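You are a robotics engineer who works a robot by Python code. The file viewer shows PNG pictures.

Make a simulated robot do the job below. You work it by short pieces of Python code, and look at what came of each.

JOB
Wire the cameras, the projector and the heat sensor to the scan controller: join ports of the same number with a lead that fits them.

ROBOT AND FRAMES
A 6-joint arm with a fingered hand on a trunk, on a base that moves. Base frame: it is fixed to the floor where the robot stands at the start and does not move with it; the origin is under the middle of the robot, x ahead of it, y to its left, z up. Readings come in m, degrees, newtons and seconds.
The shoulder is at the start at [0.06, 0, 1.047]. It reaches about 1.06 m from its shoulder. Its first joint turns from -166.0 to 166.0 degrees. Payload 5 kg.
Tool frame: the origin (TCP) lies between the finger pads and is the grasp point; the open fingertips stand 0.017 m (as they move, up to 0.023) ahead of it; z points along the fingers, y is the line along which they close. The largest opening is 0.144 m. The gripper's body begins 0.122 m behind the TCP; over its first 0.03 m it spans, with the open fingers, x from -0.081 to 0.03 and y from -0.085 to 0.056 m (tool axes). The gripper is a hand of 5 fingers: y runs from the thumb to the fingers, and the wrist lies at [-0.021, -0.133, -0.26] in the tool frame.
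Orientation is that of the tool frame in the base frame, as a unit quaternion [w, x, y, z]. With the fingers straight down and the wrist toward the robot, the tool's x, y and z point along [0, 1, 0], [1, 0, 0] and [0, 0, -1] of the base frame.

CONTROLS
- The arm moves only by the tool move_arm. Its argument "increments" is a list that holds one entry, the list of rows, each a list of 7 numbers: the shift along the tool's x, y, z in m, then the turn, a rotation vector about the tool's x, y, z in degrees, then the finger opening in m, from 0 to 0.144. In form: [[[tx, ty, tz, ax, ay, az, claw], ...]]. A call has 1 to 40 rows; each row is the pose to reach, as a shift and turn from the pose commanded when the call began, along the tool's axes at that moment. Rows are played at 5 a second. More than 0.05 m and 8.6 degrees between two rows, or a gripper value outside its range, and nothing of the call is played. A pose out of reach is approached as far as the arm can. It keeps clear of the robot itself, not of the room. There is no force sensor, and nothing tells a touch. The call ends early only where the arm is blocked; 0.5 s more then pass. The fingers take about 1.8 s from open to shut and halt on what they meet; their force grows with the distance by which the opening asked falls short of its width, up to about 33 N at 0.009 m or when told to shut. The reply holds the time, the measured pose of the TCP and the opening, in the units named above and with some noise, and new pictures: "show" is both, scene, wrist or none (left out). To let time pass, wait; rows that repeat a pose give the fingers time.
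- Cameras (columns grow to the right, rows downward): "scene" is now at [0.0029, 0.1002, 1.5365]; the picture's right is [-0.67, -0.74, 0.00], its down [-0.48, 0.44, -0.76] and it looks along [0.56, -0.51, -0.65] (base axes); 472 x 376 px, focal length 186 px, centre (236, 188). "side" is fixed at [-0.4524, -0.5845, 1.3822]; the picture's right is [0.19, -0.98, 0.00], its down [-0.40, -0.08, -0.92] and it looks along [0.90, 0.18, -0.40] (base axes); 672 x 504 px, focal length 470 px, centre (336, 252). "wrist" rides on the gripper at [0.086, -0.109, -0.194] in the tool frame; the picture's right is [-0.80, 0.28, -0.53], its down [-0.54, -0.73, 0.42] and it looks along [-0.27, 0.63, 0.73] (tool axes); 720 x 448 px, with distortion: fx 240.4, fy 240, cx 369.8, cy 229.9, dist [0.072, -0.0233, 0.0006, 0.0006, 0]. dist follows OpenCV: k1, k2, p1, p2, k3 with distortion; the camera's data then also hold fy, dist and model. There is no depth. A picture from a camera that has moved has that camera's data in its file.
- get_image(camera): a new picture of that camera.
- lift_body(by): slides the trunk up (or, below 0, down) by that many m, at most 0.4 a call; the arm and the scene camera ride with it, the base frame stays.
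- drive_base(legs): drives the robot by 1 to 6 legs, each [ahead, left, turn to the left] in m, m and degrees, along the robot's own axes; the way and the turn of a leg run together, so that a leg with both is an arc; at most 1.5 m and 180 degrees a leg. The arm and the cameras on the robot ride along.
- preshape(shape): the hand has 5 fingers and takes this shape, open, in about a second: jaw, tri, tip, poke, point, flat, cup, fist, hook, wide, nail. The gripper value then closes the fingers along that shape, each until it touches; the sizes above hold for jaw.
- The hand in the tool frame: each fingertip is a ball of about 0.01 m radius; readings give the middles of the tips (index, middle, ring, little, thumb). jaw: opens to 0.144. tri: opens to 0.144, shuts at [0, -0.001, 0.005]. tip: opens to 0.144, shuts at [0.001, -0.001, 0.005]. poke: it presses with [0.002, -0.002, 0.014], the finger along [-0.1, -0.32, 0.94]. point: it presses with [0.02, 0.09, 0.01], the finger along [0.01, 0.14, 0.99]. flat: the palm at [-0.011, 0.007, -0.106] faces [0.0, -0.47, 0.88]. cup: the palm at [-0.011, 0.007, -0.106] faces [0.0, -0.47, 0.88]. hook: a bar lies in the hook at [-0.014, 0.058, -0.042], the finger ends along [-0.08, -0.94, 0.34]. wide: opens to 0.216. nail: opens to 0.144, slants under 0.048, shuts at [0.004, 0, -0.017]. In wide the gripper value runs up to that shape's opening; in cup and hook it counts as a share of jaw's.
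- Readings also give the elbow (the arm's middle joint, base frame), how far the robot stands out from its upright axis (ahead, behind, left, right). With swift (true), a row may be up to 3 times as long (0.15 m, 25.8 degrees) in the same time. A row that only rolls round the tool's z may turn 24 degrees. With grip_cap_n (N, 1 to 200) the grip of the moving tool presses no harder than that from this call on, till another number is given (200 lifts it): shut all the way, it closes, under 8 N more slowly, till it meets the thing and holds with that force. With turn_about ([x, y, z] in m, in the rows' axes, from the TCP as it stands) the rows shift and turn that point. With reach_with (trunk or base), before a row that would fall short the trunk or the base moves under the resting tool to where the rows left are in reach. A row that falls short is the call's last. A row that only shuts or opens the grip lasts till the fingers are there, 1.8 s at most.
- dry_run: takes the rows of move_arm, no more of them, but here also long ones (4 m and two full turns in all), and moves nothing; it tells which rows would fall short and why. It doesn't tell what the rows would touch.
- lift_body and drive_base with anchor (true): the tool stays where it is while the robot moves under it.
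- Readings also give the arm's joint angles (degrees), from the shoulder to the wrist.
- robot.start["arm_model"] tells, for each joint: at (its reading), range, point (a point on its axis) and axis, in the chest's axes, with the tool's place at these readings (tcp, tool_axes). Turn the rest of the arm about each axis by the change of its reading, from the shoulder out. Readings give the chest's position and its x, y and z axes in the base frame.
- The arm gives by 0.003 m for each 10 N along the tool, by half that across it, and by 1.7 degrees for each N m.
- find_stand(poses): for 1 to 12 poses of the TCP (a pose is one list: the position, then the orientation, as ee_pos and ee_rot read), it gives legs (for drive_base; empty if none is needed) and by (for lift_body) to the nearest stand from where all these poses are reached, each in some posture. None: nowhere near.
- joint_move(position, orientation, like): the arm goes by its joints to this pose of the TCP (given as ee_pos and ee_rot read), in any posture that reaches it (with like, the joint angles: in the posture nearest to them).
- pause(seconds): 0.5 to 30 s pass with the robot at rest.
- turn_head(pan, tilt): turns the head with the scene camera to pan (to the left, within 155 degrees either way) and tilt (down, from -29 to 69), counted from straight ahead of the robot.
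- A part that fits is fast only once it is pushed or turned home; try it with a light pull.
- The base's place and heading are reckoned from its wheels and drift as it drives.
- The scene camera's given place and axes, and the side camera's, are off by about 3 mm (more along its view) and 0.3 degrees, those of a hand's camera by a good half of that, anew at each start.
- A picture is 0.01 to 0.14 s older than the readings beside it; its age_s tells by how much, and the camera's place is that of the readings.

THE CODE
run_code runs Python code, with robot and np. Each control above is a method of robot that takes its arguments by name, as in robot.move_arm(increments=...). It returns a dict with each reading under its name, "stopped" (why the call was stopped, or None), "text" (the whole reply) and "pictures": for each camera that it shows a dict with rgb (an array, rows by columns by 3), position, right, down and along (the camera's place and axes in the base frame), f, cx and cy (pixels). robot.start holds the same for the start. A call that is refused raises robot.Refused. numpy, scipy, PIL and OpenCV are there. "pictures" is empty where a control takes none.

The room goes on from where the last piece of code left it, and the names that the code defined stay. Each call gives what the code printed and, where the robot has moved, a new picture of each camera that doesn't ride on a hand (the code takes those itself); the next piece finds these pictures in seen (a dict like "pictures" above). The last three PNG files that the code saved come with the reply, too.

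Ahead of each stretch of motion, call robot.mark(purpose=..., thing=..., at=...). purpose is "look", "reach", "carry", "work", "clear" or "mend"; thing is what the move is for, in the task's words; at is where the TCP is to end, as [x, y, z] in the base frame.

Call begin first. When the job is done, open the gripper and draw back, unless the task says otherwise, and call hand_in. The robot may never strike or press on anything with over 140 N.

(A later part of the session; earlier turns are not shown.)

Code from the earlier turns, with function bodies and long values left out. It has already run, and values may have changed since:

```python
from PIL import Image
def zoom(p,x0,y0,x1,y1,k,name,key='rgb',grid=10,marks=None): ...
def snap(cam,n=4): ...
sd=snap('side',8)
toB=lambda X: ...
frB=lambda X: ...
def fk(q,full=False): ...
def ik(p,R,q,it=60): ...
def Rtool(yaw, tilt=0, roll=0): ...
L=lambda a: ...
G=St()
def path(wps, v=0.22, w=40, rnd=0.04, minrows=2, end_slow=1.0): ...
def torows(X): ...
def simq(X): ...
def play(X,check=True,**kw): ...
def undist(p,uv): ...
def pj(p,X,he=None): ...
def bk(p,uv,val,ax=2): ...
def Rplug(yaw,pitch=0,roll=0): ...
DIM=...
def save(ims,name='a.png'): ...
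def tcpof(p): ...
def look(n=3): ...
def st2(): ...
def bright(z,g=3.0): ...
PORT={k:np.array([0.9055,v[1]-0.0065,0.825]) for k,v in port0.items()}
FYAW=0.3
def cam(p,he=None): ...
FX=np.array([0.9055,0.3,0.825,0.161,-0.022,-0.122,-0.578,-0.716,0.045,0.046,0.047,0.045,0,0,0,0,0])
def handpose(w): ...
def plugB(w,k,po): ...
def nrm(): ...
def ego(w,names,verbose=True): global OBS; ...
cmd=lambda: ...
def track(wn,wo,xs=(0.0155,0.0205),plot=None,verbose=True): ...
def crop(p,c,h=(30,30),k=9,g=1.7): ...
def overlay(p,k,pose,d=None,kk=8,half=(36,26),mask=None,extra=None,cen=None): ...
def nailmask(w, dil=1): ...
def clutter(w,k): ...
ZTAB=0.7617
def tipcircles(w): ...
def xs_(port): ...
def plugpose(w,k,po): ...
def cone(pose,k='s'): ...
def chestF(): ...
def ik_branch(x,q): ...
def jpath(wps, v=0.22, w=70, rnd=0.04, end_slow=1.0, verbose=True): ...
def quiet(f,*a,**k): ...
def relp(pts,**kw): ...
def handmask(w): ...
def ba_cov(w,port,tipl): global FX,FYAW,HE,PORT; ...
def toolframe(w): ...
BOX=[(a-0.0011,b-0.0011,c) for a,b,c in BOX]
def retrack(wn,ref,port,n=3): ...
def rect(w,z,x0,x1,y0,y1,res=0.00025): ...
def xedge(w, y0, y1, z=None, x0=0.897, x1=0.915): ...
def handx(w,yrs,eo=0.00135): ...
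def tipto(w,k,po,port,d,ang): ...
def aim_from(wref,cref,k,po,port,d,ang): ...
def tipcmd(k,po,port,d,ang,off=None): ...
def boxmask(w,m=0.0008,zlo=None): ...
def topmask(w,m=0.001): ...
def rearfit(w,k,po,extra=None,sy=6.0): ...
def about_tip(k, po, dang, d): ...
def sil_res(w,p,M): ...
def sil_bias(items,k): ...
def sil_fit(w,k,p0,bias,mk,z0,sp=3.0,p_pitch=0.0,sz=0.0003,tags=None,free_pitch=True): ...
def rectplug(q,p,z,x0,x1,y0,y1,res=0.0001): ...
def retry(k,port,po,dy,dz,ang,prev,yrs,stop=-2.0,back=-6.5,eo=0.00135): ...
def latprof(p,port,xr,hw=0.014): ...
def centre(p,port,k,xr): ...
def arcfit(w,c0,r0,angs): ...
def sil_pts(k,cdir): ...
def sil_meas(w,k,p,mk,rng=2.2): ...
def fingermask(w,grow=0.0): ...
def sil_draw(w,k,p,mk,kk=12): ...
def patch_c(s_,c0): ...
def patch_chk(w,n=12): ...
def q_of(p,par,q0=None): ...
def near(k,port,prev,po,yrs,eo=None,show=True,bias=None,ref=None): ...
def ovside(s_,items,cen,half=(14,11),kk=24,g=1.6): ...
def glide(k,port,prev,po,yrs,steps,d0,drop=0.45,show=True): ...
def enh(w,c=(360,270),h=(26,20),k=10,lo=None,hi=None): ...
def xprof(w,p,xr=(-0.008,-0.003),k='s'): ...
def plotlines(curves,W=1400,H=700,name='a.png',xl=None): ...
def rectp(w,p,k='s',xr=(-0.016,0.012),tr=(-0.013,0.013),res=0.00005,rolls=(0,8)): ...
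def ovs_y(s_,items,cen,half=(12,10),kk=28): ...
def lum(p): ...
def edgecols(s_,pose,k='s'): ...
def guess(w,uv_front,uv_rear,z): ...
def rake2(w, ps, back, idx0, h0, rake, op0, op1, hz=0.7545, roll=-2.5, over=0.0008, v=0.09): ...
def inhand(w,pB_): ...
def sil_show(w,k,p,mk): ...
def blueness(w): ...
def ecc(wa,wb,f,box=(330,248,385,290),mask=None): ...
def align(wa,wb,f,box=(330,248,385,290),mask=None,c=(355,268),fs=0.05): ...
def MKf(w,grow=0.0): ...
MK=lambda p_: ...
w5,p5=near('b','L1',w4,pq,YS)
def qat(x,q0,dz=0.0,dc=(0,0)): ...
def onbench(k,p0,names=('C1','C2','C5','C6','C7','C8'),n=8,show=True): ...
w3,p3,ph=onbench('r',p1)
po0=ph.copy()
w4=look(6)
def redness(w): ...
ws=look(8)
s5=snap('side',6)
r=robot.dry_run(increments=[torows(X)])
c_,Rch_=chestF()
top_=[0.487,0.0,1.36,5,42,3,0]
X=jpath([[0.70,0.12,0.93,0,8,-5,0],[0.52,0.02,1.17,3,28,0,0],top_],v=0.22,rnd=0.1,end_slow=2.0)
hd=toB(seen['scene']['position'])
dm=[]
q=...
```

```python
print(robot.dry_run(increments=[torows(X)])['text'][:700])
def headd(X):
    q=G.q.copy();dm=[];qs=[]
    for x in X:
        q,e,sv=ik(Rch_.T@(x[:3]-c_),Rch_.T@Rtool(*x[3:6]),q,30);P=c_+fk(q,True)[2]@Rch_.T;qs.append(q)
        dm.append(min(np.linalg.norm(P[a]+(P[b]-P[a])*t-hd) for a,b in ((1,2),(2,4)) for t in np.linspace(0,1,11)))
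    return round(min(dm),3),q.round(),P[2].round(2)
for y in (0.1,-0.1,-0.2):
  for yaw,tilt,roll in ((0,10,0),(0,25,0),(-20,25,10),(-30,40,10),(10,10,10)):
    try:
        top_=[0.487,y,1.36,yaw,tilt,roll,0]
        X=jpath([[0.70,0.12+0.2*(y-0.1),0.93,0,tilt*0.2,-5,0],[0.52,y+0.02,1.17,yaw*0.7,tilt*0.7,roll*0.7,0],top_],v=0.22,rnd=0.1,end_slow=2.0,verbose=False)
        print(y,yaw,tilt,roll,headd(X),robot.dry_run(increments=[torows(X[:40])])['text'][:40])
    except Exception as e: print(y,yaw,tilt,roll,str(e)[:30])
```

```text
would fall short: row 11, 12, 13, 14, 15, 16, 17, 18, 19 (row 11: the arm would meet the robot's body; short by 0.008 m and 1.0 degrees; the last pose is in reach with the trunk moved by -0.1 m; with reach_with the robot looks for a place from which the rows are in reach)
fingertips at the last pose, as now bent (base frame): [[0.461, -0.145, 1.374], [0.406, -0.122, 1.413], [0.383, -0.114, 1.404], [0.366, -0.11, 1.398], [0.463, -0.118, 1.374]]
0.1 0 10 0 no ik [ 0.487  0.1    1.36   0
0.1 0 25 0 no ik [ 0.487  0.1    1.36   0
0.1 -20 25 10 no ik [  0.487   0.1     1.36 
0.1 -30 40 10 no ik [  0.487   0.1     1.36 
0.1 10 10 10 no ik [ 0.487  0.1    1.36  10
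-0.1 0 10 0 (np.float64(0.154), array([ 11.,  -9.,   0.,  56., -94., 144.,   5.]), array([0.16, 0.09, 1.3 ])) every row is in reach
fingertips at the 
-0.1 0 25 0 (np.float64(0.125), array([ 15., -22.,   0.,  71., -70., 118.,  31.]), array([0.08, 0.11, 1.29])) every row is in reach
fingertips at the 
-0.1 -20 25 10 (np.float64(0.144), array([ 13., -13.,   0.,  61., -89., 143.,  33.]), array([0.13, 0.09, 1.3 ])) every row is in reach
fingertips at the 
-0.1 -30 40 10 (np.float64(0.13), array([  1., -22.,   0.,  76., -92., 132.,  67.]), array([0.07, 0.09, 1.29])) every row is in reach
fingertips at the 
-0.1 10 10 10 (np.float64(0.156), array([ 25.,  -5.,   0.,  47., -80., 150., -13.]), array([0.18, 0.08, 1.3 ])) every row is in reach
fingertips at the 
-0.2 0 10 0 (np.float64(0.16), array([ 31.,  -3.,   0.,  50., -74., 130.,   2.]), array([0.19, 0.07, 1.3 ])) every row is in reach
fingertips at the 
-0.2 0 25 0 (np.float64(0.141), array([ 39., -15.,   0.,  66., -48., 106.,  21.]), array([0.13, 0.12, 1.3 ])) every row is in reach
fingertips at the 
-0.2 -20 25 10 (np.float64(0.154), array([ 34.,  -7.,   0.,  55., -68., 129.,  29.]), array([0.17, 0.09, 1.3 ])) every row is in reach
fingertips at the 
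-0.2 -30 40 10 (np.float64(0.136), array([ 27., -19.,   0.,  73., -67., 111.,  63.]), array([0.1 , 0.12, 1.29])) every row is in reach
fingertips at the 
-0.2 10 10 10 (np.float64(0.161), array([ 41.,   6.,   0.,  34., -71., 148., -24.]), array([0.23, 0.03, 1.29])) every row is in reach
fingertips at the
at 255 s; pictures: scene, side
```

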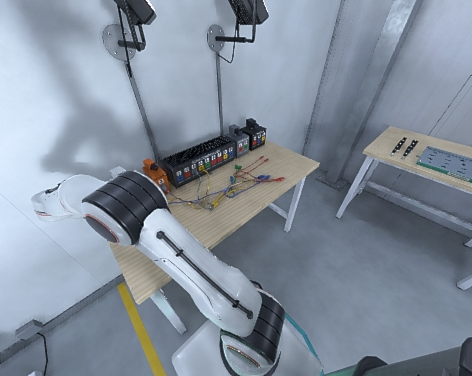

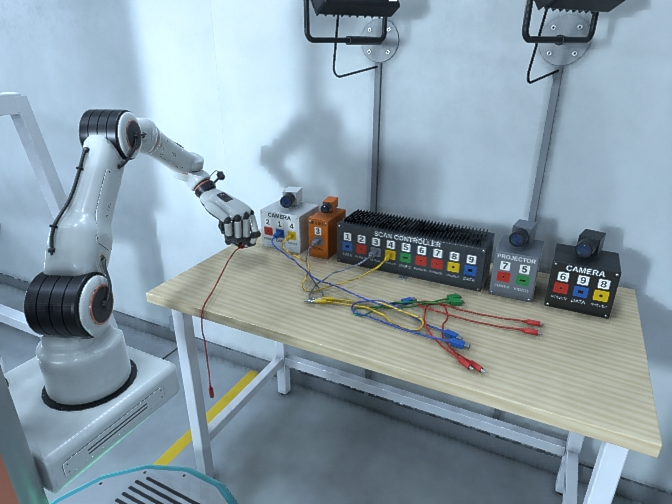

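```python
top_=[0.495,-0.09,1.365,0,20,0,0]
X=jpath([[0.70,0.08,0.93,0,4,-5,0],[0.525,-0.07,1.17,0,14,0,0],top_],v=0.22,rnd=0.1,end_slow=2.0)
txt=robot.dry_run(increments=[torows(X)])['text'];print(headd(X),txt[:40])
for x in ([0.70,0.15,1.345,15,42,0],[0.69,0.0,1.24,10,25,0],[0.66,-0.16,1.03,0,8,0]): print(ik_branch(np.array(x,float),headd(X)[1]).round())
assert txt.startswith('every row')
robot.mark(purpose='mend',thing='red lead whose free end hangs over the bench edge',at=L(frB(top_[:3])))
play(X);w5=look(4);st2();align(w3,w5,redness,mask=nailmask(w5,1))
Image.fromarray(bright(w5['rgb'],1.3)).save('a.png')
```

```text
rows 20 max turn 1.9 tilt 0.0 20.0 roll -7.0 0.0 {'err': np.float64(0.0001), 'smin': np.float64(0.067), 'dq': array([3., 7., 0., 7., 2., 4., 6.]), 'q': array([ 10., -16.,   0.,  64., -80., 129.,  23.]), 'lo': array([-23., -24.,   0.,  64., -80., 101.,  23.]), 'hi': array([ 10.,  36.,   0., 105., -70., 129.,  94.])}
(np.float64(0.138), array([ 10., -16.,   0.,  64., -80., 129.,  23.]), array([0.11, 0.09, 1.3 ])) every row is in reach
fingertips at the 
[-26.  -7.   0.  70. -75. 101.  75.]
[ -4.  -8.   0.  80. -64.  97.  60.]
[ 14.  -1.   0.  99. -60.  82.  64.]
t 259.9 tcp [ 0.4956 -0.0889  1.3642] [ 0.11 20.05 -0.03] dev mm [ 0.6  1.1 -0.8] [ 0.11  0.05 -0.03] open 0.0036 tips [  5.4  10.6 -16.    3.  -15.6 -16.9]
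shift [-0.85 -0.51] turn 1.06
at 260 s; pictures: scene, side, a.png
```

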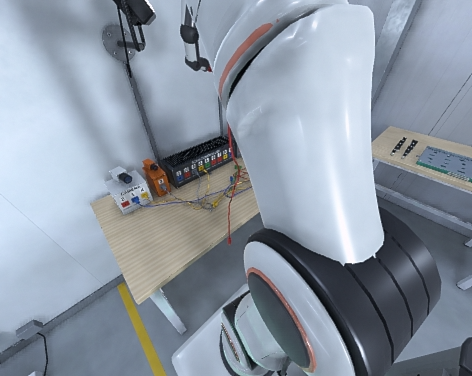

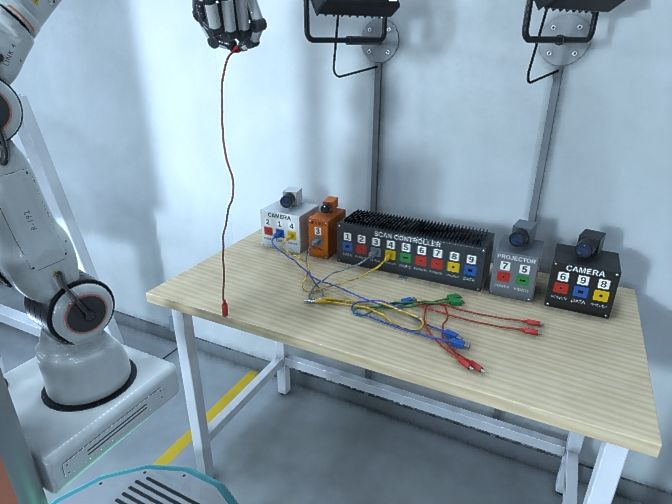

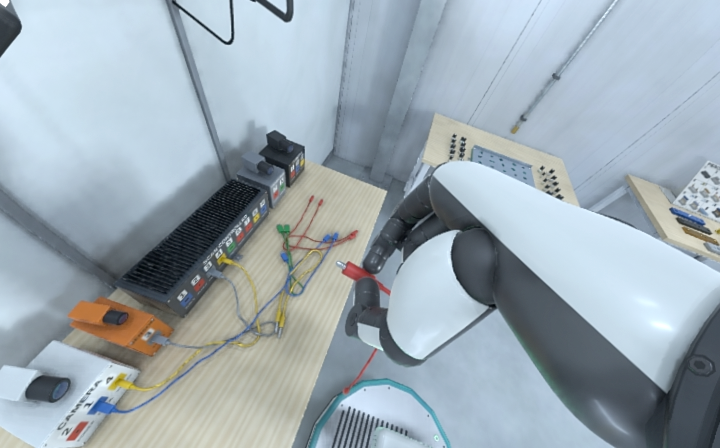

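```python
def redtip(p,box):
    im=p['rgb'][box[1]:box[3],box[0]:box[2]].astype(float);m=(im[...,0]-im[...,1]>35)&(im[...,0]>1.35*im[...,1]);V,U=np.nonzero(m);j=V>=V.max()-3;return np.array([U[j].mean()+box[0],V.max()+box[1]])
def tri(pa,ua,pb,ub):
    A_=[];b=[]
    for p,u in ((pa,ua),(pb,ub)):
        c,Rc=cam(p);d=undist(p,np.array(u,float))@Rc.T;d/=np.linalg.norm(d);M=np.eye(3)-np.outer(d,d);A_.append(M);b.append(M@c)
    return np.linalg.lstsq(np.vstack(A_),np.concatenate(b),rcond=None)[0]
for i in range(3):
    a=snap('side',1);a['corr']=sd['corr'].copy();b=snap('scene',1);ua=redtip(a,(170,280,270,350));ub=redtip(b,(190,215,250,275));print(ua,ub,tri(a,ua,b,ub).round(3),robot.get_image(camera='side')['t'] if False else '')
```

```text
[248.1053 314.    ] [249. 270.] [ 0.358 -0.093  0.824] 
[252. 314.] [249. 270.] [ 0.361 -0.097  0.821] 
[252.5 314. ] [249. 270.] [ 0.362 -0.098  0.821]
at 262 s; pictures: none, as the robot has not moved
```

```python
import time
out=[]
for i in range(10):
    r=robot.get_image(camera='side');a=dict(r['pictures']['side']);a['corr']=sd['corr'].copy();ua=redtip(a,(170,270,258,350));out.append((r.get('t'),ua.round(1),bk(a,ua,0.47,0).round(3)));time.sleep(0.15)
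for o_ in out: print(o_)
b=snap('scene',1);Image.fromarray(np.hstack([b['rgb'],a['rgb'][:376]])).save('a.png')
```

```text
(None, array([230.4, 314. ]), array([ 0.47 , -0.028,  0.793]))
(None, array([227.5, 314. ]), array([ 0.47 , -0.019,  0.79 ]))
(None, array([230.6, 315. ]), array([ 0.47 , -0.029,  0.79 ]))
(None, array([238.1, 315. ]), array([ 0.47 , -0.051,  0.796]))
(None, array([246., 315.]), array([ 0.47 , -0.075,  0.803]))
(None, array([250.4, 314. ]), array([ 0.47 , -0.088,  0.809]))
(None, array([249.2, 314. ]), array([ 0.47 , -0.084,  0.808]))
(None, array([242.2, 313. ]), array([ 0.47 , -0.064,  0.805]))
(None, array([234.4, 313. ]), array([ 0.47 , -0.041,  0.799]))
(None, array([229., 314.]), array([ 0.47 , -0.024,  0.792]))
at 266 s; pictures: a.png
```

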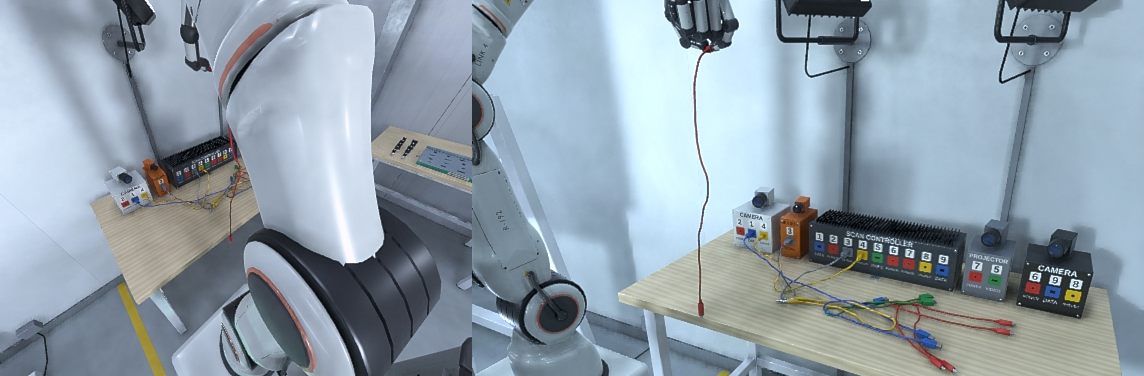

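```python
A0=np.r_[cmd(),0];B0=np.array([0.712,0.15,1.335,12,40,0,0.])
X1=np.array([A0+(B0-A0)*(1-np.cos(np.pi*i/11))/2 for i in range(1,12)])
pt=po0.copy();pt[3]=2.5;pt[5]=7.5;OFF=np.array([0.001,-0.0005,0.0])
t_=tipcmd('r',pt,'C2',(-108,0,0),(0,0,0));print(t_)
sv=(G.cp.copy(),G.cpar.copy());G.cp=B0[:3].copy();G.cpar=B0[3:6].copy()
X2=path([[0.708,0.11,1.285,12,35,0,0],[0.69,-0.03,1.17,8,22,0,0],[0.665,-0.17,1.0,2,6,-2,0],[0.70,-0.185,0.86,t_[3],0,t_[5],0],[*t_,0]],v=0.2,w=30,rnd=[0.03,0.06,0.06,0.04])
G.cp,G.cpar=sv
X=np.vstack([X1,X2]);print(len(X),simq(X),headd(X));txt=robot.dry_run(increments=[torows(X[:40])])['text'];print(txt[:40])
assert txt.startswith('every row')
robot.mark(purpose='mend',thing='red lead: lay its free end back on the bench',at=L(frB(t_[:3])))
play(X);ws=look(8);st2();align(w3,ws,redness,mask=nailmask(ws,1))
Image.fromarray(bright(ws['rgb'],1.4)).resize((1440,896),Image.LANCZOS).save('a.png')
```

```text
[ 0.7637 -0.1764  0.8114 -2.3959  0.1659 -7.5021]
31 {'err': np.float64(0.0001), 'smin': np.float64(0.066), 'dq': array([6., 6., 0., 5., 3., 4., 7.]), 'q': array([  9.,  31.,   0.,  90., -72.,  75.,  88.]), 'lo': array([-26., -16.,   0.,  64., -82.,  75.,  24.]), 'hi': array([ 13.,  31.,   0., 102., -60., 129.,  88.])} (np.float64(0.138), array([  9.,  31.,   0.,  91., -72.,  75.,  88.]), array([0.38, 0.05, 1.23]))
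every row is in reach
fingertips at the 
t 275.5 tcp [ 0.7655 -0.1765  0.811 ] [-2.23  0.37 -7.27] dev mm [ 1.8 -0.1 -0.4] [0.16 0.21 0.23] open 0.0035 tips [  5.4  10.6 -16.    2.9 -15.3 -16.8]
shift [-1.23 -0.16] turn -1.51
at 276 s; pictures: scene, side, a.png
```

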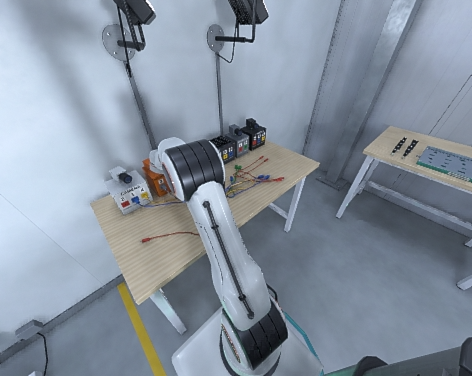

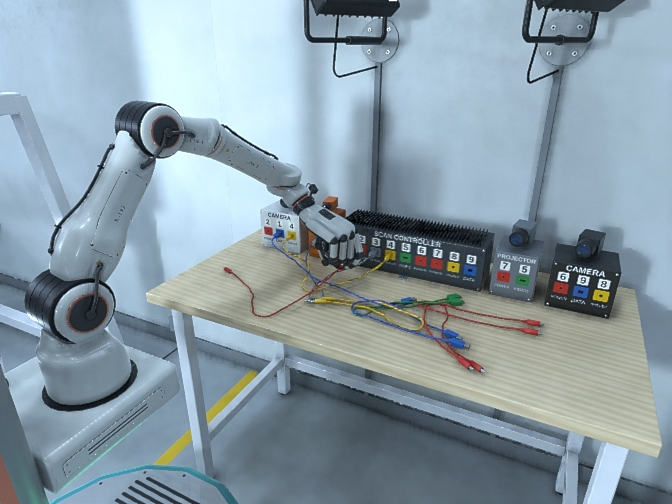

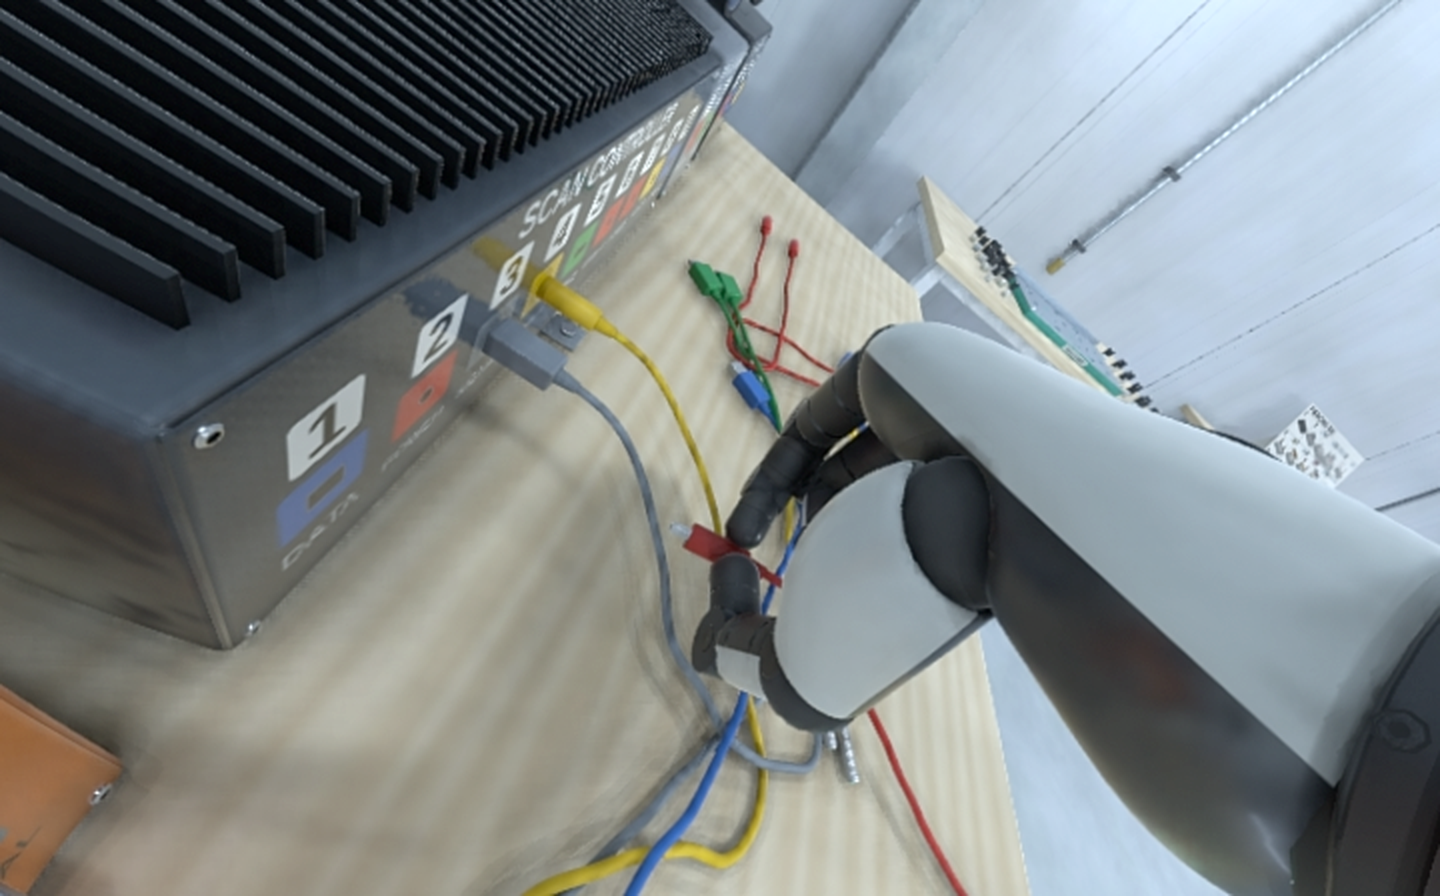

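```python
P0=dict(PORT);ego(ws,['C1','C2']);print({k:((PORT[k]-P0[k])*1000).round(2) for k in ('L2','C2')},'hand-cmd',((handpose(ws)[0]-G.cp)*1000).round(2))
wL=G.pics[ws['i']-2];print(wL['i'],tcpof(wL)[0])
for w in (w3,w4,wL,w5,ws): print(w['i'],tipcircles(w).round(2).ravel())
DIM['r']=[0.0093,0.0027,0.0027,0.0288,0.00615,0.00615]
mkh=nailmask(wL,1);pL_=po0.copy()
for it in range(2): pL_=sil_fit(wL,'r',pL_,None,mkh,0.0101,sp=0.01,p_pitch=0.2)
BS=sil_bias([(wL,pL_,mkh)],'r')
mkh=nailmask(ws,1)|clutter(ws,'r');pf=pL_.copy()
for it in range(2): pf=sil_fit(ws,'r',pf,BS,mkh,0.0101,sp=0.01,p_pitch=0.2)
pg=sil_fit(ws,'r',pf,BS,mkh,0.0101,sp=5,p_pitch=0.2);sil_show(ws,'r',pf,mkh)
s3=snap('side',20);s3['corr']=sd['corr'].copy();pB=plugpose(ws,'r',pf);print(pB)
save([crop(wL,(360,272),(34,26),10,1.9),crop(ws,(360,272),(34,26),10,1.9)],'a.png')
save(ovs_y(s3,[('r',pB)],pj(s3,pB[:3]-[0.02,0,0]))+ovside(s3,[('r',pB)],pj(s3,pB[:3]-[0.02,0,0]),(8,10),28)[1:],'b.png');patch_chk(ws)
```

```text
resid [('C1', [-0.01, -0.04], 0.09), ('C2', [0.01, 0.1], 0.12)]
corr mm [ 0.27 -1.38 -0.47] [ 0.003 -0.002 -0.027] face [0.9066 0.3389 0.8209] [45.08 45.96 47.68 44.92]
{'L2': array([-0.07,  0.02, -0.15]), 'C2': array([-0.01,  0.19, -0.15])} hand-cmd [ 2.27 -2.48 -1.34]
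159 [0.7634 0.1569 0.8117]
157 [372.43 263.36 366.73 289.15]
158 [372.45 263.65 366.83 288.98]
159 [372.48 263.87 366.58 288.86]
160 [372.43 264.06 366.18 288.47]
161 [372.39 264.07 366.45 288.7 ]
sil [25.86  4.7  10.18] [3.51 0.2 ] tip [35.14  5.27 10.21] n 28 sig [0.07 0.05 0.16 0.01] rms 0.95
sil [25.86  4.7  10.18] [3.51 0.2 ] tip [35.14  5.27 10.21] n 28 sig [0.07 0.05 0.16 0.01] rms 0.96
sil [26.45  5.   10.18] [4.89 0.2 ] tip [35.71  5.79 10.21] n 14 sig [0.08 0.08 0.16 0.01] rms 0.36
sil [26.45  5.   10.18] [4.9 0.2] tip [35.72  5.79 10.21] n 14 sig [0.08 0.08 0.16 0.01] rms 0.35
sil [26.38  4.67  9.6 ] [ 3.99 -1.28] tip [35.66  5.31  9.39] n 14 sig [0.13 0.53 1.41 2.39] rms 0.35
{'R': [0.04, -0.02, -0.0, -0.4], 'rear': [-0.28, -0.13], 'front': [-0.09, -0.07], 'cR': [0.11, 0.1, 0.11, 0.01, -0.1, -0.16, -0.05]}
[ 0.7926 -0.1737  0.8197  2.6591  0.0144 -7.3105]
patch [-0.04 -0.28] 99
at 276 s; pictures: a.png, b.png
```

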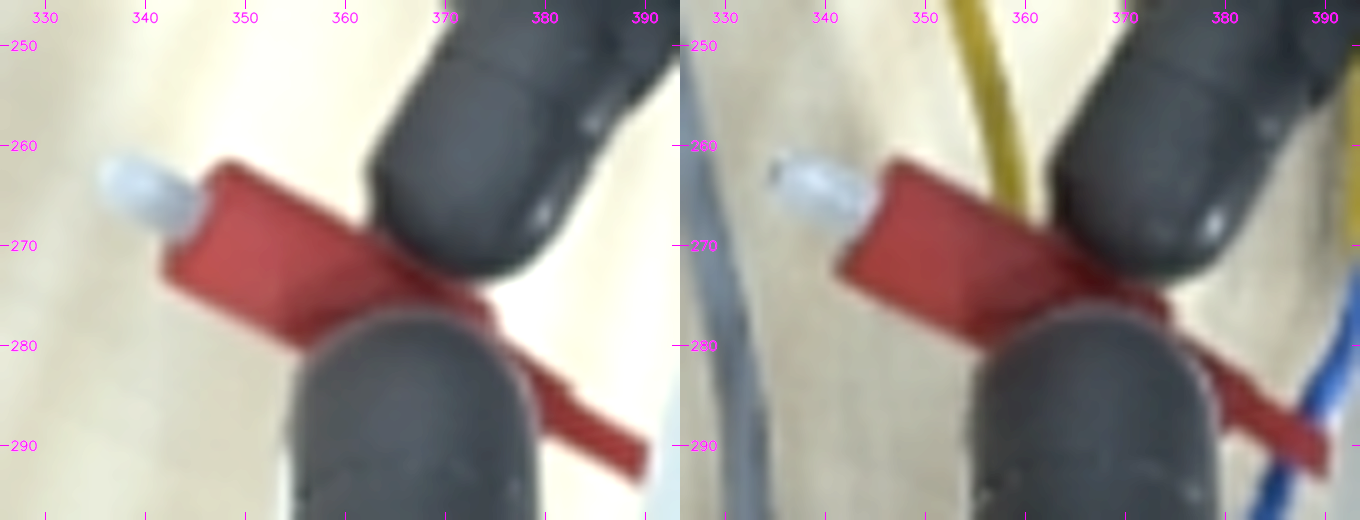

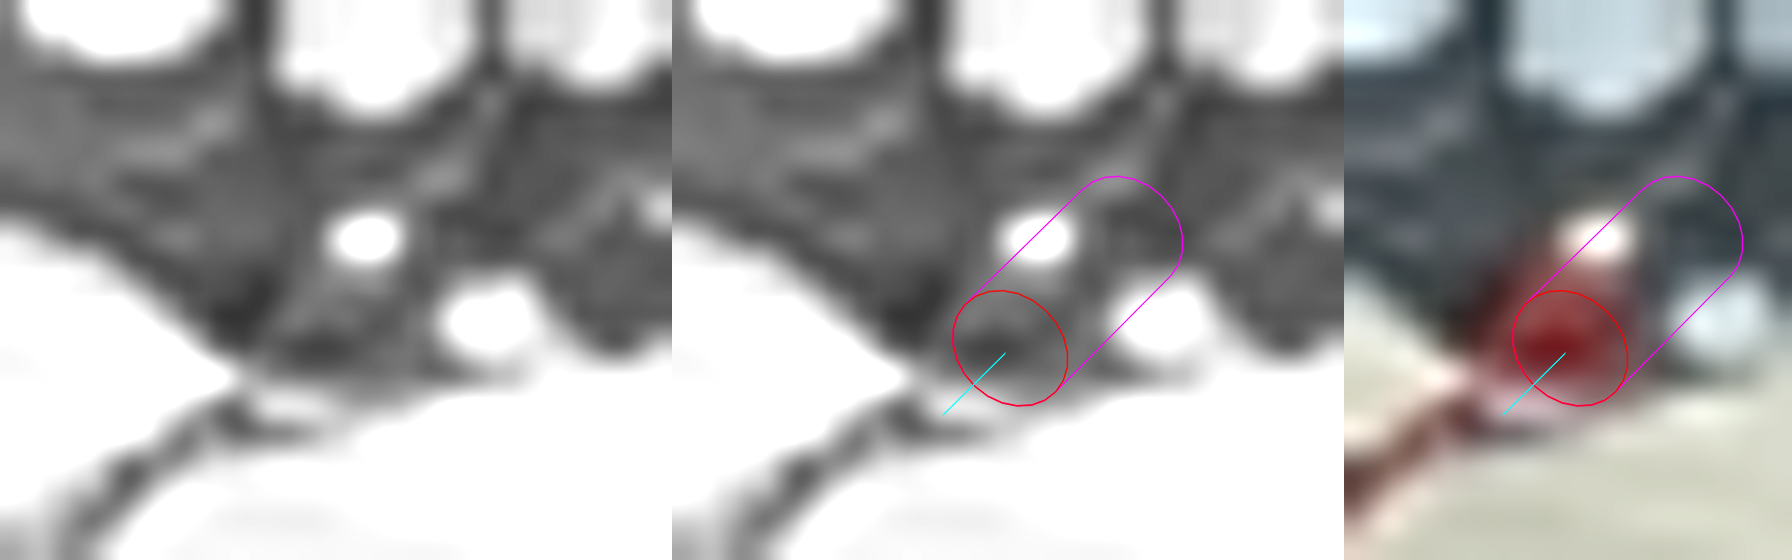

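```python
def shift_v(w,port,d):
    c,Rc=cam(w);v=c-PORT[port];v/=np.linalg.norm(v);w['corr'][:3]+=Rc.T@v*d
shift_v(ws,'C2',0.0005)
pq=sil_fit(ws,'r',pf,BS,mkh,0.0101,sp=0.01,p_pitch=-1.1);pq[5]=7.3
BS=sil_bias([(ws,pq,fingermask(ws)|clutter(ws,'r')),(wL,pL_,fingermask(wL))],'r')
OFF=np.array([0.0018,-0.0019,-0.0007]);AOFF=np.array([-0.1,-0.1,-0.1])
t_=tipcmd('r',pq,'C2',(-3.2,-0.2,0.1),(-0.7,0,0));print(t_,cmd())
robot.mark(purpose='carry',thing='red lead into port 2 of the scan controller',at=L(frB(t_[:3])))
m_=t_.copy();m_[:3]-=0.03*nrm()
play(path([[*m_,0],[*t_,0]],v=0.09,w=12,rnd=0.01,end_slow=1.6))
YS=((-0.10,-0.092),(-0.11,-0.10),(-0.26,-0.24));EO=np.array([0.00135]*3)
w6,p6=near('r','C2',ws,pq,YS)
Image.fromarray(bright(w6['rgb'],1.7)).resize((1440,896),Image.LANCZOS).save('b.png');patch_chk(w6)
```

```text
sil [26.39  4.71  9.67] [ 4.1 -1.1] tip [35.66  5.37  9.49] n 14 sig [0.08 0.08 0.16 0.01] rms 0.35
[ 0.8669 -0.1736  0.812  -4.591   1.5215 -7.3026] [ 0.7637 -0.1764  0.8114 -2.3959  0.1659 -7.5021]
dev [ 2.5 -0.9  0.4] thumb 0.0029 idx 0.0054 open 0.0035 hand-cmd [ 1.36 -2.08 -1.26] edges [ 0.   -0.15  0.39]
plug change [ 0.08 -0.18 -0.34] >> tip [-3.61 -0.5  -0.34] [-0.5  0.2 -0.1] if unmoved [-3.67 -0.27 -0.37]
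patch [ 0.14 -0.36] 85
at 278 s; pictures: scene, side, a.png, b.png
```

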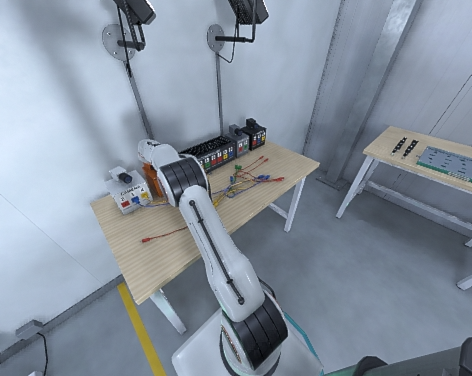

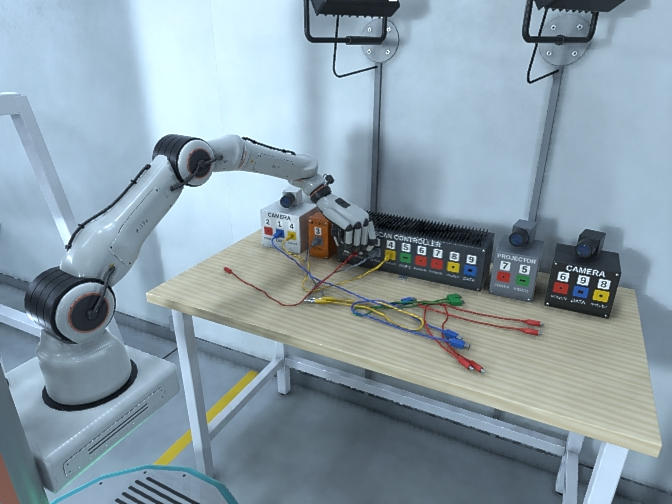

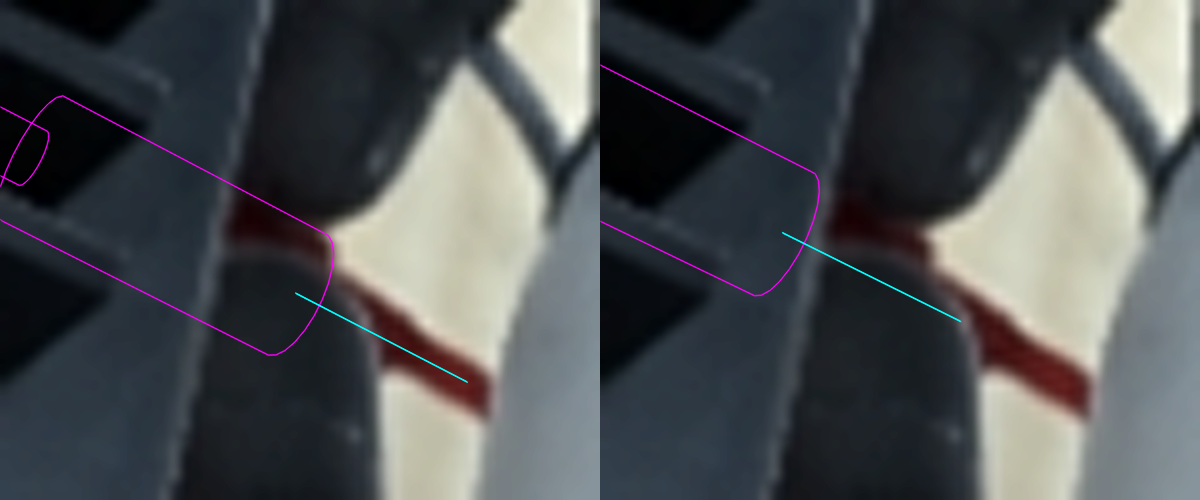

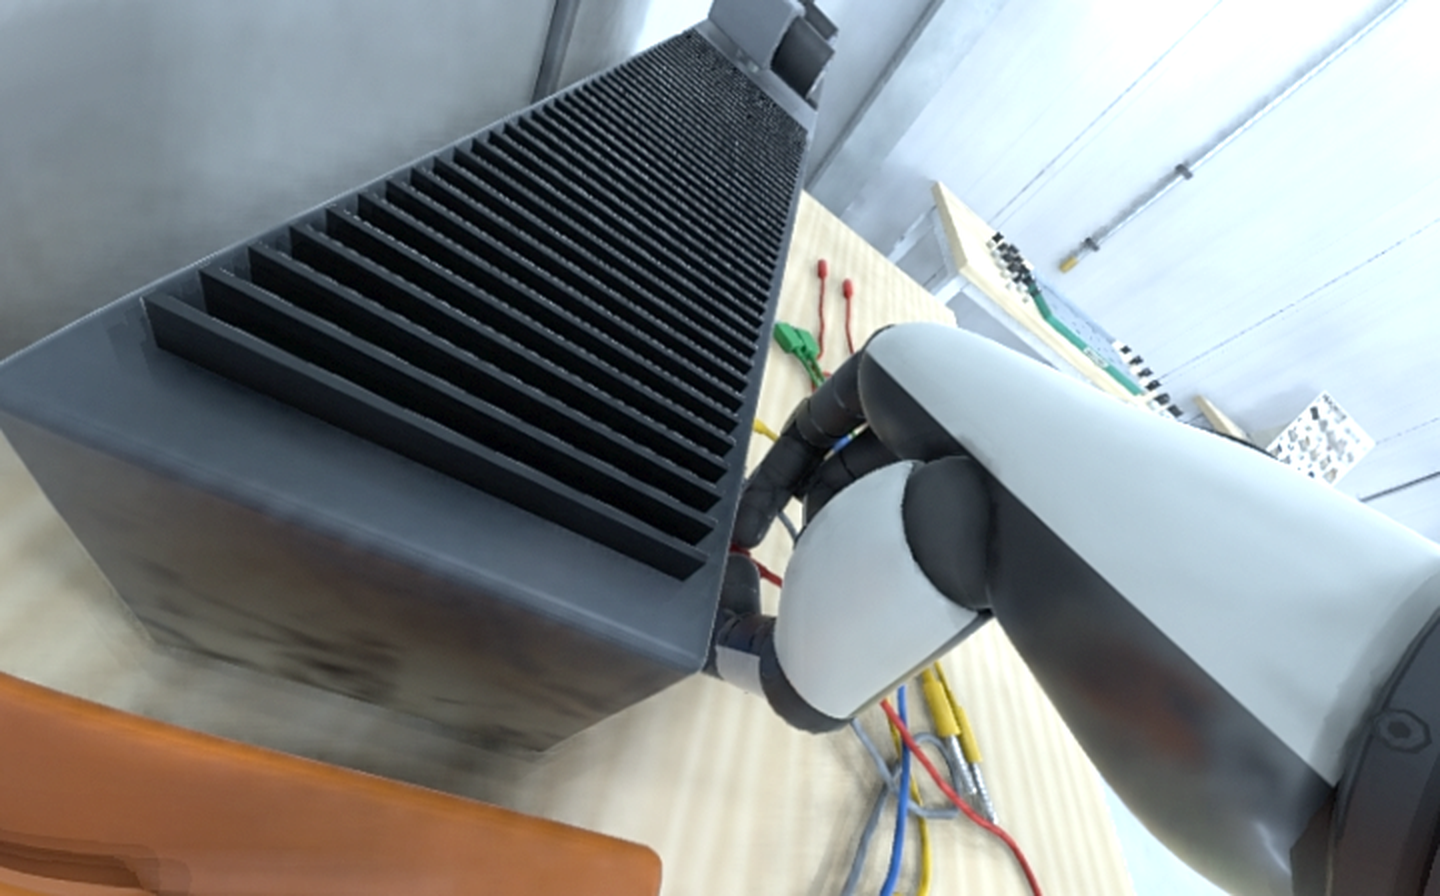

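```python
robot.mark(purpose='work',thing='red lead into port 2 of the scan controller',at=L(frB(G.cp+0.005*nrm())))
relp([(1.3,0,0),(2.7,0,0),(4.1,0,0),(5.4,0,0)])
w7,p7=near('r','C2',w6,pq,YS)
```

```text
dev [-0.1  0.2 -0.4] thumb 0.0019 idx 0.0054 open 0.0035 hand-cmd [-0.63 -1.54 -0.91] edges [ 0.   -0.4   0.32]
plug change [-0.67 -0.81 -0.14] >> tip [-0.94 -0.78 -0.05] [-0.8 -0.   0. ] if unmoved [-0.2  -0.   -0.15]
at 279 s; pictures: scene, side, a.png
```

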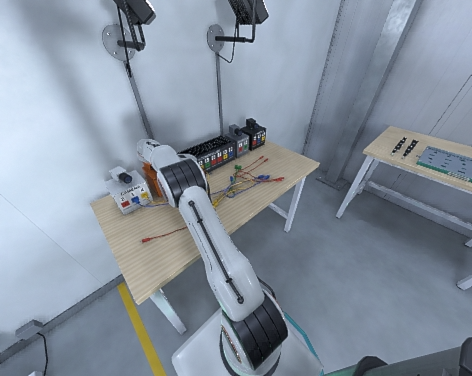

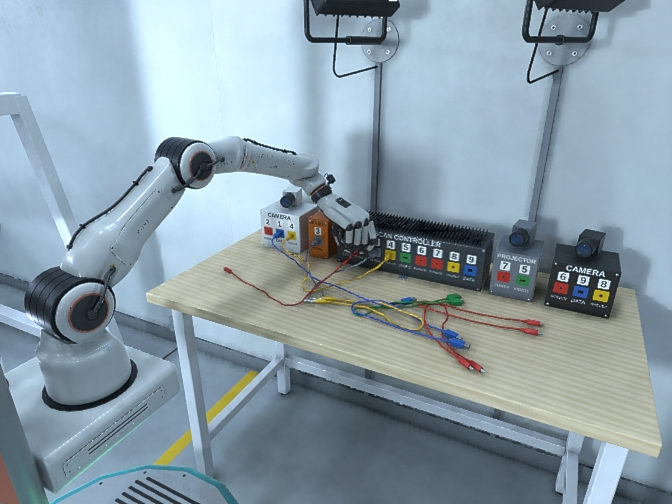

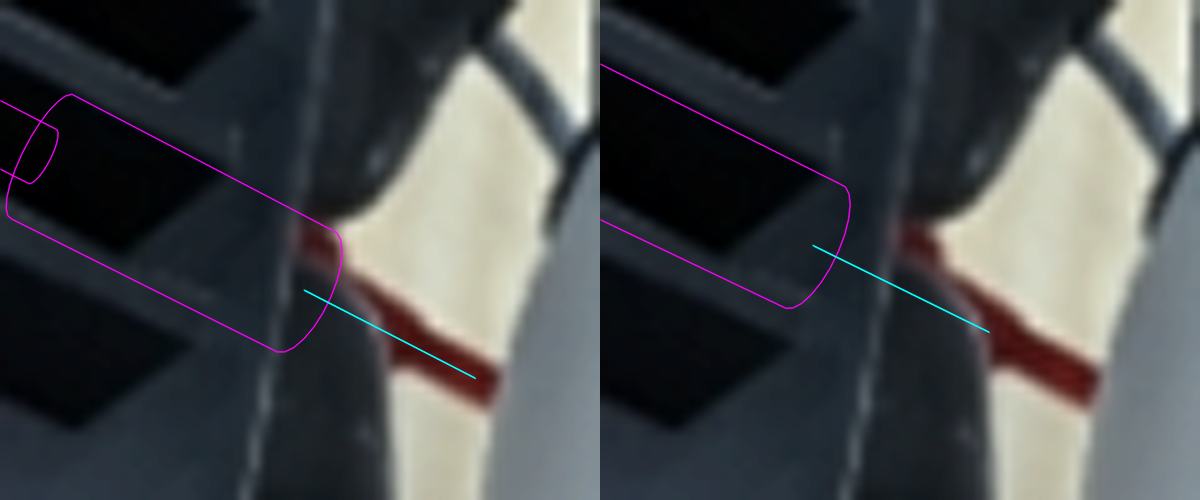

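```python
robot.mark(purpose='mend',thing='red lead into port 2 of the scan controller',at=L(frB(G.cp+[-0.001,0,-0.001])))
relp([(-1.2,0,0),(-1.6,-0.3,-0.7),(-1.2,-0.5,-1.3)])
w8,p8=near('r','C2',w7,pq,YS)
```

```text
dev [ 1.5 -0.4 -0.3] thumb 0.0017 idx 0.005 open 0.0033 hand-cmd [ 0.34 -2.01 -1.15] edges [ 0.2  -0.72  0.  ]
plug change [-0.82  0.31  1.81] >> tip [-1.22 -0.31 -1.75] [ 1.1 -0.2 -0.1] if unmoved [-0.43 -0.97 -1.67]
at 280 s; pictures: scene, side, a.png
```

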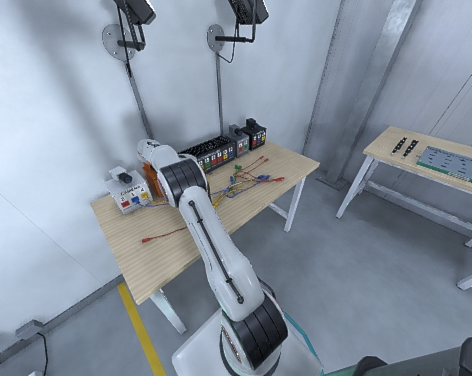

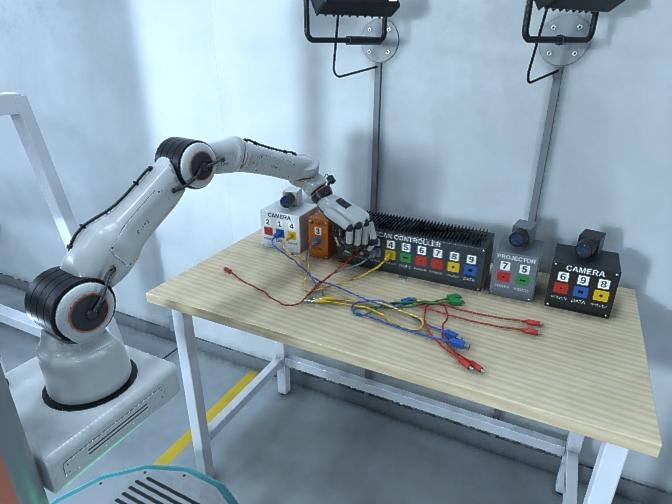

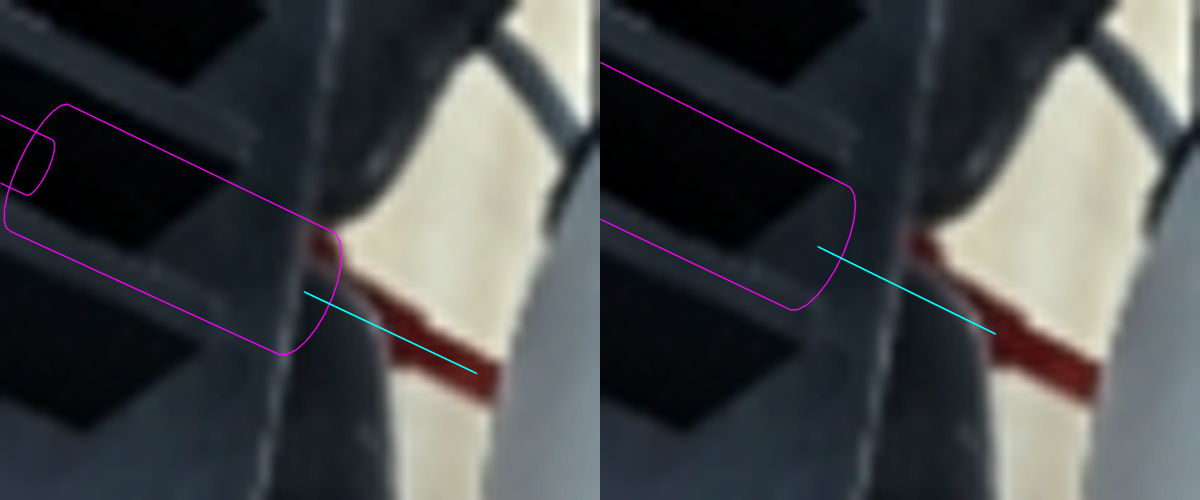

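```python
def circle(cen,r,a0,n=10,turns=1.0,dx=0.0,end=None,sgn=1):
    P=[(dx*min(1,(i+1)/3),cen[0]+r*np.cos(a),cen[1]+r*np.sin(a)) for i,a in enumerate(np.radians(a0)+sgn*2*np.pi*turns*np.arange(1,n+1)/n)]
    if end is not None: P.append((dx,*end))
    relp(P)
circle((0.6,0.8),1.4,-125,n=10,dx=0.4,end=(0.4,0.5))
w9,p9=near('r','C2',w8,pq,YS)
```

```text
dev [ 0.9 -0.5 -1. ] thumb 0.003 idx 0.005 open 0.0034 hand-cmd [ 7.98 -2.21 -1.98] edges [-2.21  0.    8.18]
plug change [0. 0. 0.] >> tip [ 7.59 -0.76 -1.94] [-0.6  0.1 -0.1] if unmoved [ 7.59 -0.76 -1.94]
at 283 s; pictures: scene, side, a.png
```

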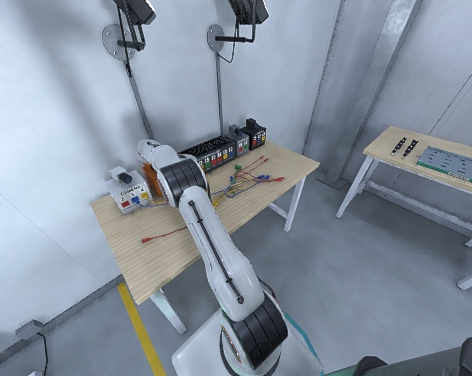

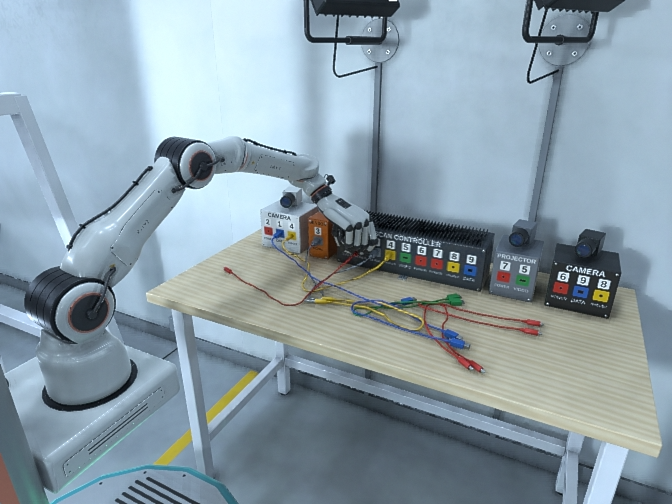

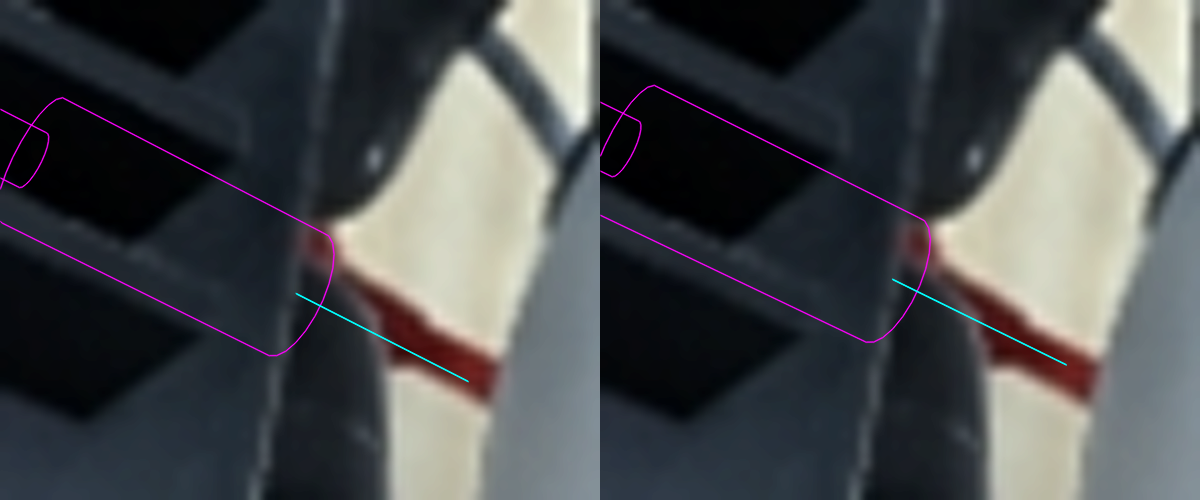

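```python
def robust_x(wn,yrs,pred):
    e=np.array([xedge(wn,*yr)[0]-FX[0] for yr in yrs])-0.00135;ok=np.abs(e-pred)<0.002
    if ok.sum()==0: print('no edge');return pred,e
    return np.median(e[ok]),e
def edges_for(port):
    y=PORT[port][1];out=[]
    for yl,yr,zt in BOX[:-1]:
        if zt>0.9: continue
        for a in np.arange(yr+0.006,yl-0.012,0.01):
            if y-0.14<a<y+0.16: out.append((a,a+0.009))
    return out
def remeasure(wn,k,port,prev,po,show=True,bias=None,ref=None):
    wn['corr']=prev['corr'].copy();rf=ws if ref is None else ref
    for _ in range(2): track(wn,rf,xs=xs_(port),verbose=False)
    pred=handpose(wn)[0][0]-tcpof(wn)[0][0]-XB
    import warnings
    with warnings.catch_warnings():
        warnings.simplefilter('ignore');ex,e=robust_x(wn,edges_for(port),pred)
    c,Rc=cam(wn);wn['corr'][:3]-=Rc.T@np.array([ex,0,0]);R=Rplug(*po[3:]);z0=po[2]-(po[0]-0.004)*R[2,0]/R[0,0]
    with warnings.catch_warnings():
        warnings.simplefilter('ignore')
        try: pf=quiet(sil_fit,wn,k,po,BS if bias is None else bias,MK(wn),z0,sp=0.01,p_pitch=po[4])
        except Exception as ex_: pf=po.copy();print('no fit',ex_)
    t,a=plugB(wn,k,pf);t0,a0=plugB(wn,k,po);good=np.abs(e-ex)<0.0004
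    print('dev',((G.mp-G.cp)*1000).round(1),'thumb',G.tips[1,0],'idx',G.tips[0,0],'open',G.open,'hand-cmd',((handpose(wn)[0]-G.cp)*1000).round(2),'edges',good.sum(),'of',len(e))
    print('plug change',((pf-po)[[0,1,3]]*[1000,1000,1]).round(2),'>> tip',((t-PORT[port])*1000).round(2),a.round(1),'if unmoved',((t0-PORT[port])*1000).round(2))
    fl=np.r_[PORT[port],FYAW,0,0]
    if show: save([overlay(toolframe(wn),k,pf,kk=10,half=(30,25),cen=(372,277),extra=cone(pf,k)),overlay(wn,k,fl,kk=10,half=(30,25),cen=(372,277),extra=cone(fl,k))],'a.png')
    return wn,pf
def near(k,port,prev,po,yrs=None,eo=None,show=True,bias=None,ref=None): return remeasure(look(4),k,port,prev,po,show,bias,ref)
XB=-0.0005
for w in (w6,w7,w8): remeasure(dict(w),'r','C2',w,pq,show=False)
w9,p9=remeasure(w9,'r','C2',w8,pq)
save([crop(w,(378,280),(16,16),12,2.4) for w in (w6,w7,w8,w9)],'b.png')
```

```text
dev [ 0.9 -0.5 -1. ] thumb 0.003 idx 0.005 open 0.0034 hand-cmd [-3.4  -1.88 -0.31] edges 16 of 26
plug change [ 0.08 -0.18 -0.34] >> tip [-3.78 -0.37 -0.18] [-0.5  0.2 -0.1] if unmoved [-3.84 -0.14 -0.21]
dev [ 0.9 -0.5 -1. ] thumb 0.003 idx 0.005 open 0.0034 hand-cmd [ 0.   -1.47 -0.16] edges 11 of 26
plug change [-0.67 -0.81 -0.14] >> tip [-1.11 -0.81 -0.09] [-0.8 -0.   0. ] if unmoved [-0.37 -0.04 -0.19]
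dev [ 0.9 -0.5 -1. ] thumb 0.003 idx 0.005 open 0.0034 hand-cmd [ 0.12 -2.34 -1.59] edges 11 of 26
plug change [-0.82  0.31  1.81] >> tip [-1.04 -0.24 -1.69] [ 1.1 -0.2 -0.1] if unmoved [-0.25 -0.9  -1.6 ]
dev [ 0.9 -0.5 -1. ] thumb 0.003 idx 0.005 open 0.0034 hand-cmd [-0.04 -2.22 -1.97] edges 12 of 26
plug change [-0.5   0.48  2.26] >> tip [-0.9   0.11 -2.05] [ 1.6 -0.2 -0.1] if unmoved [-0.43 -0.77 -1.93]
at 283 s; pictures: a.png, b.png
```

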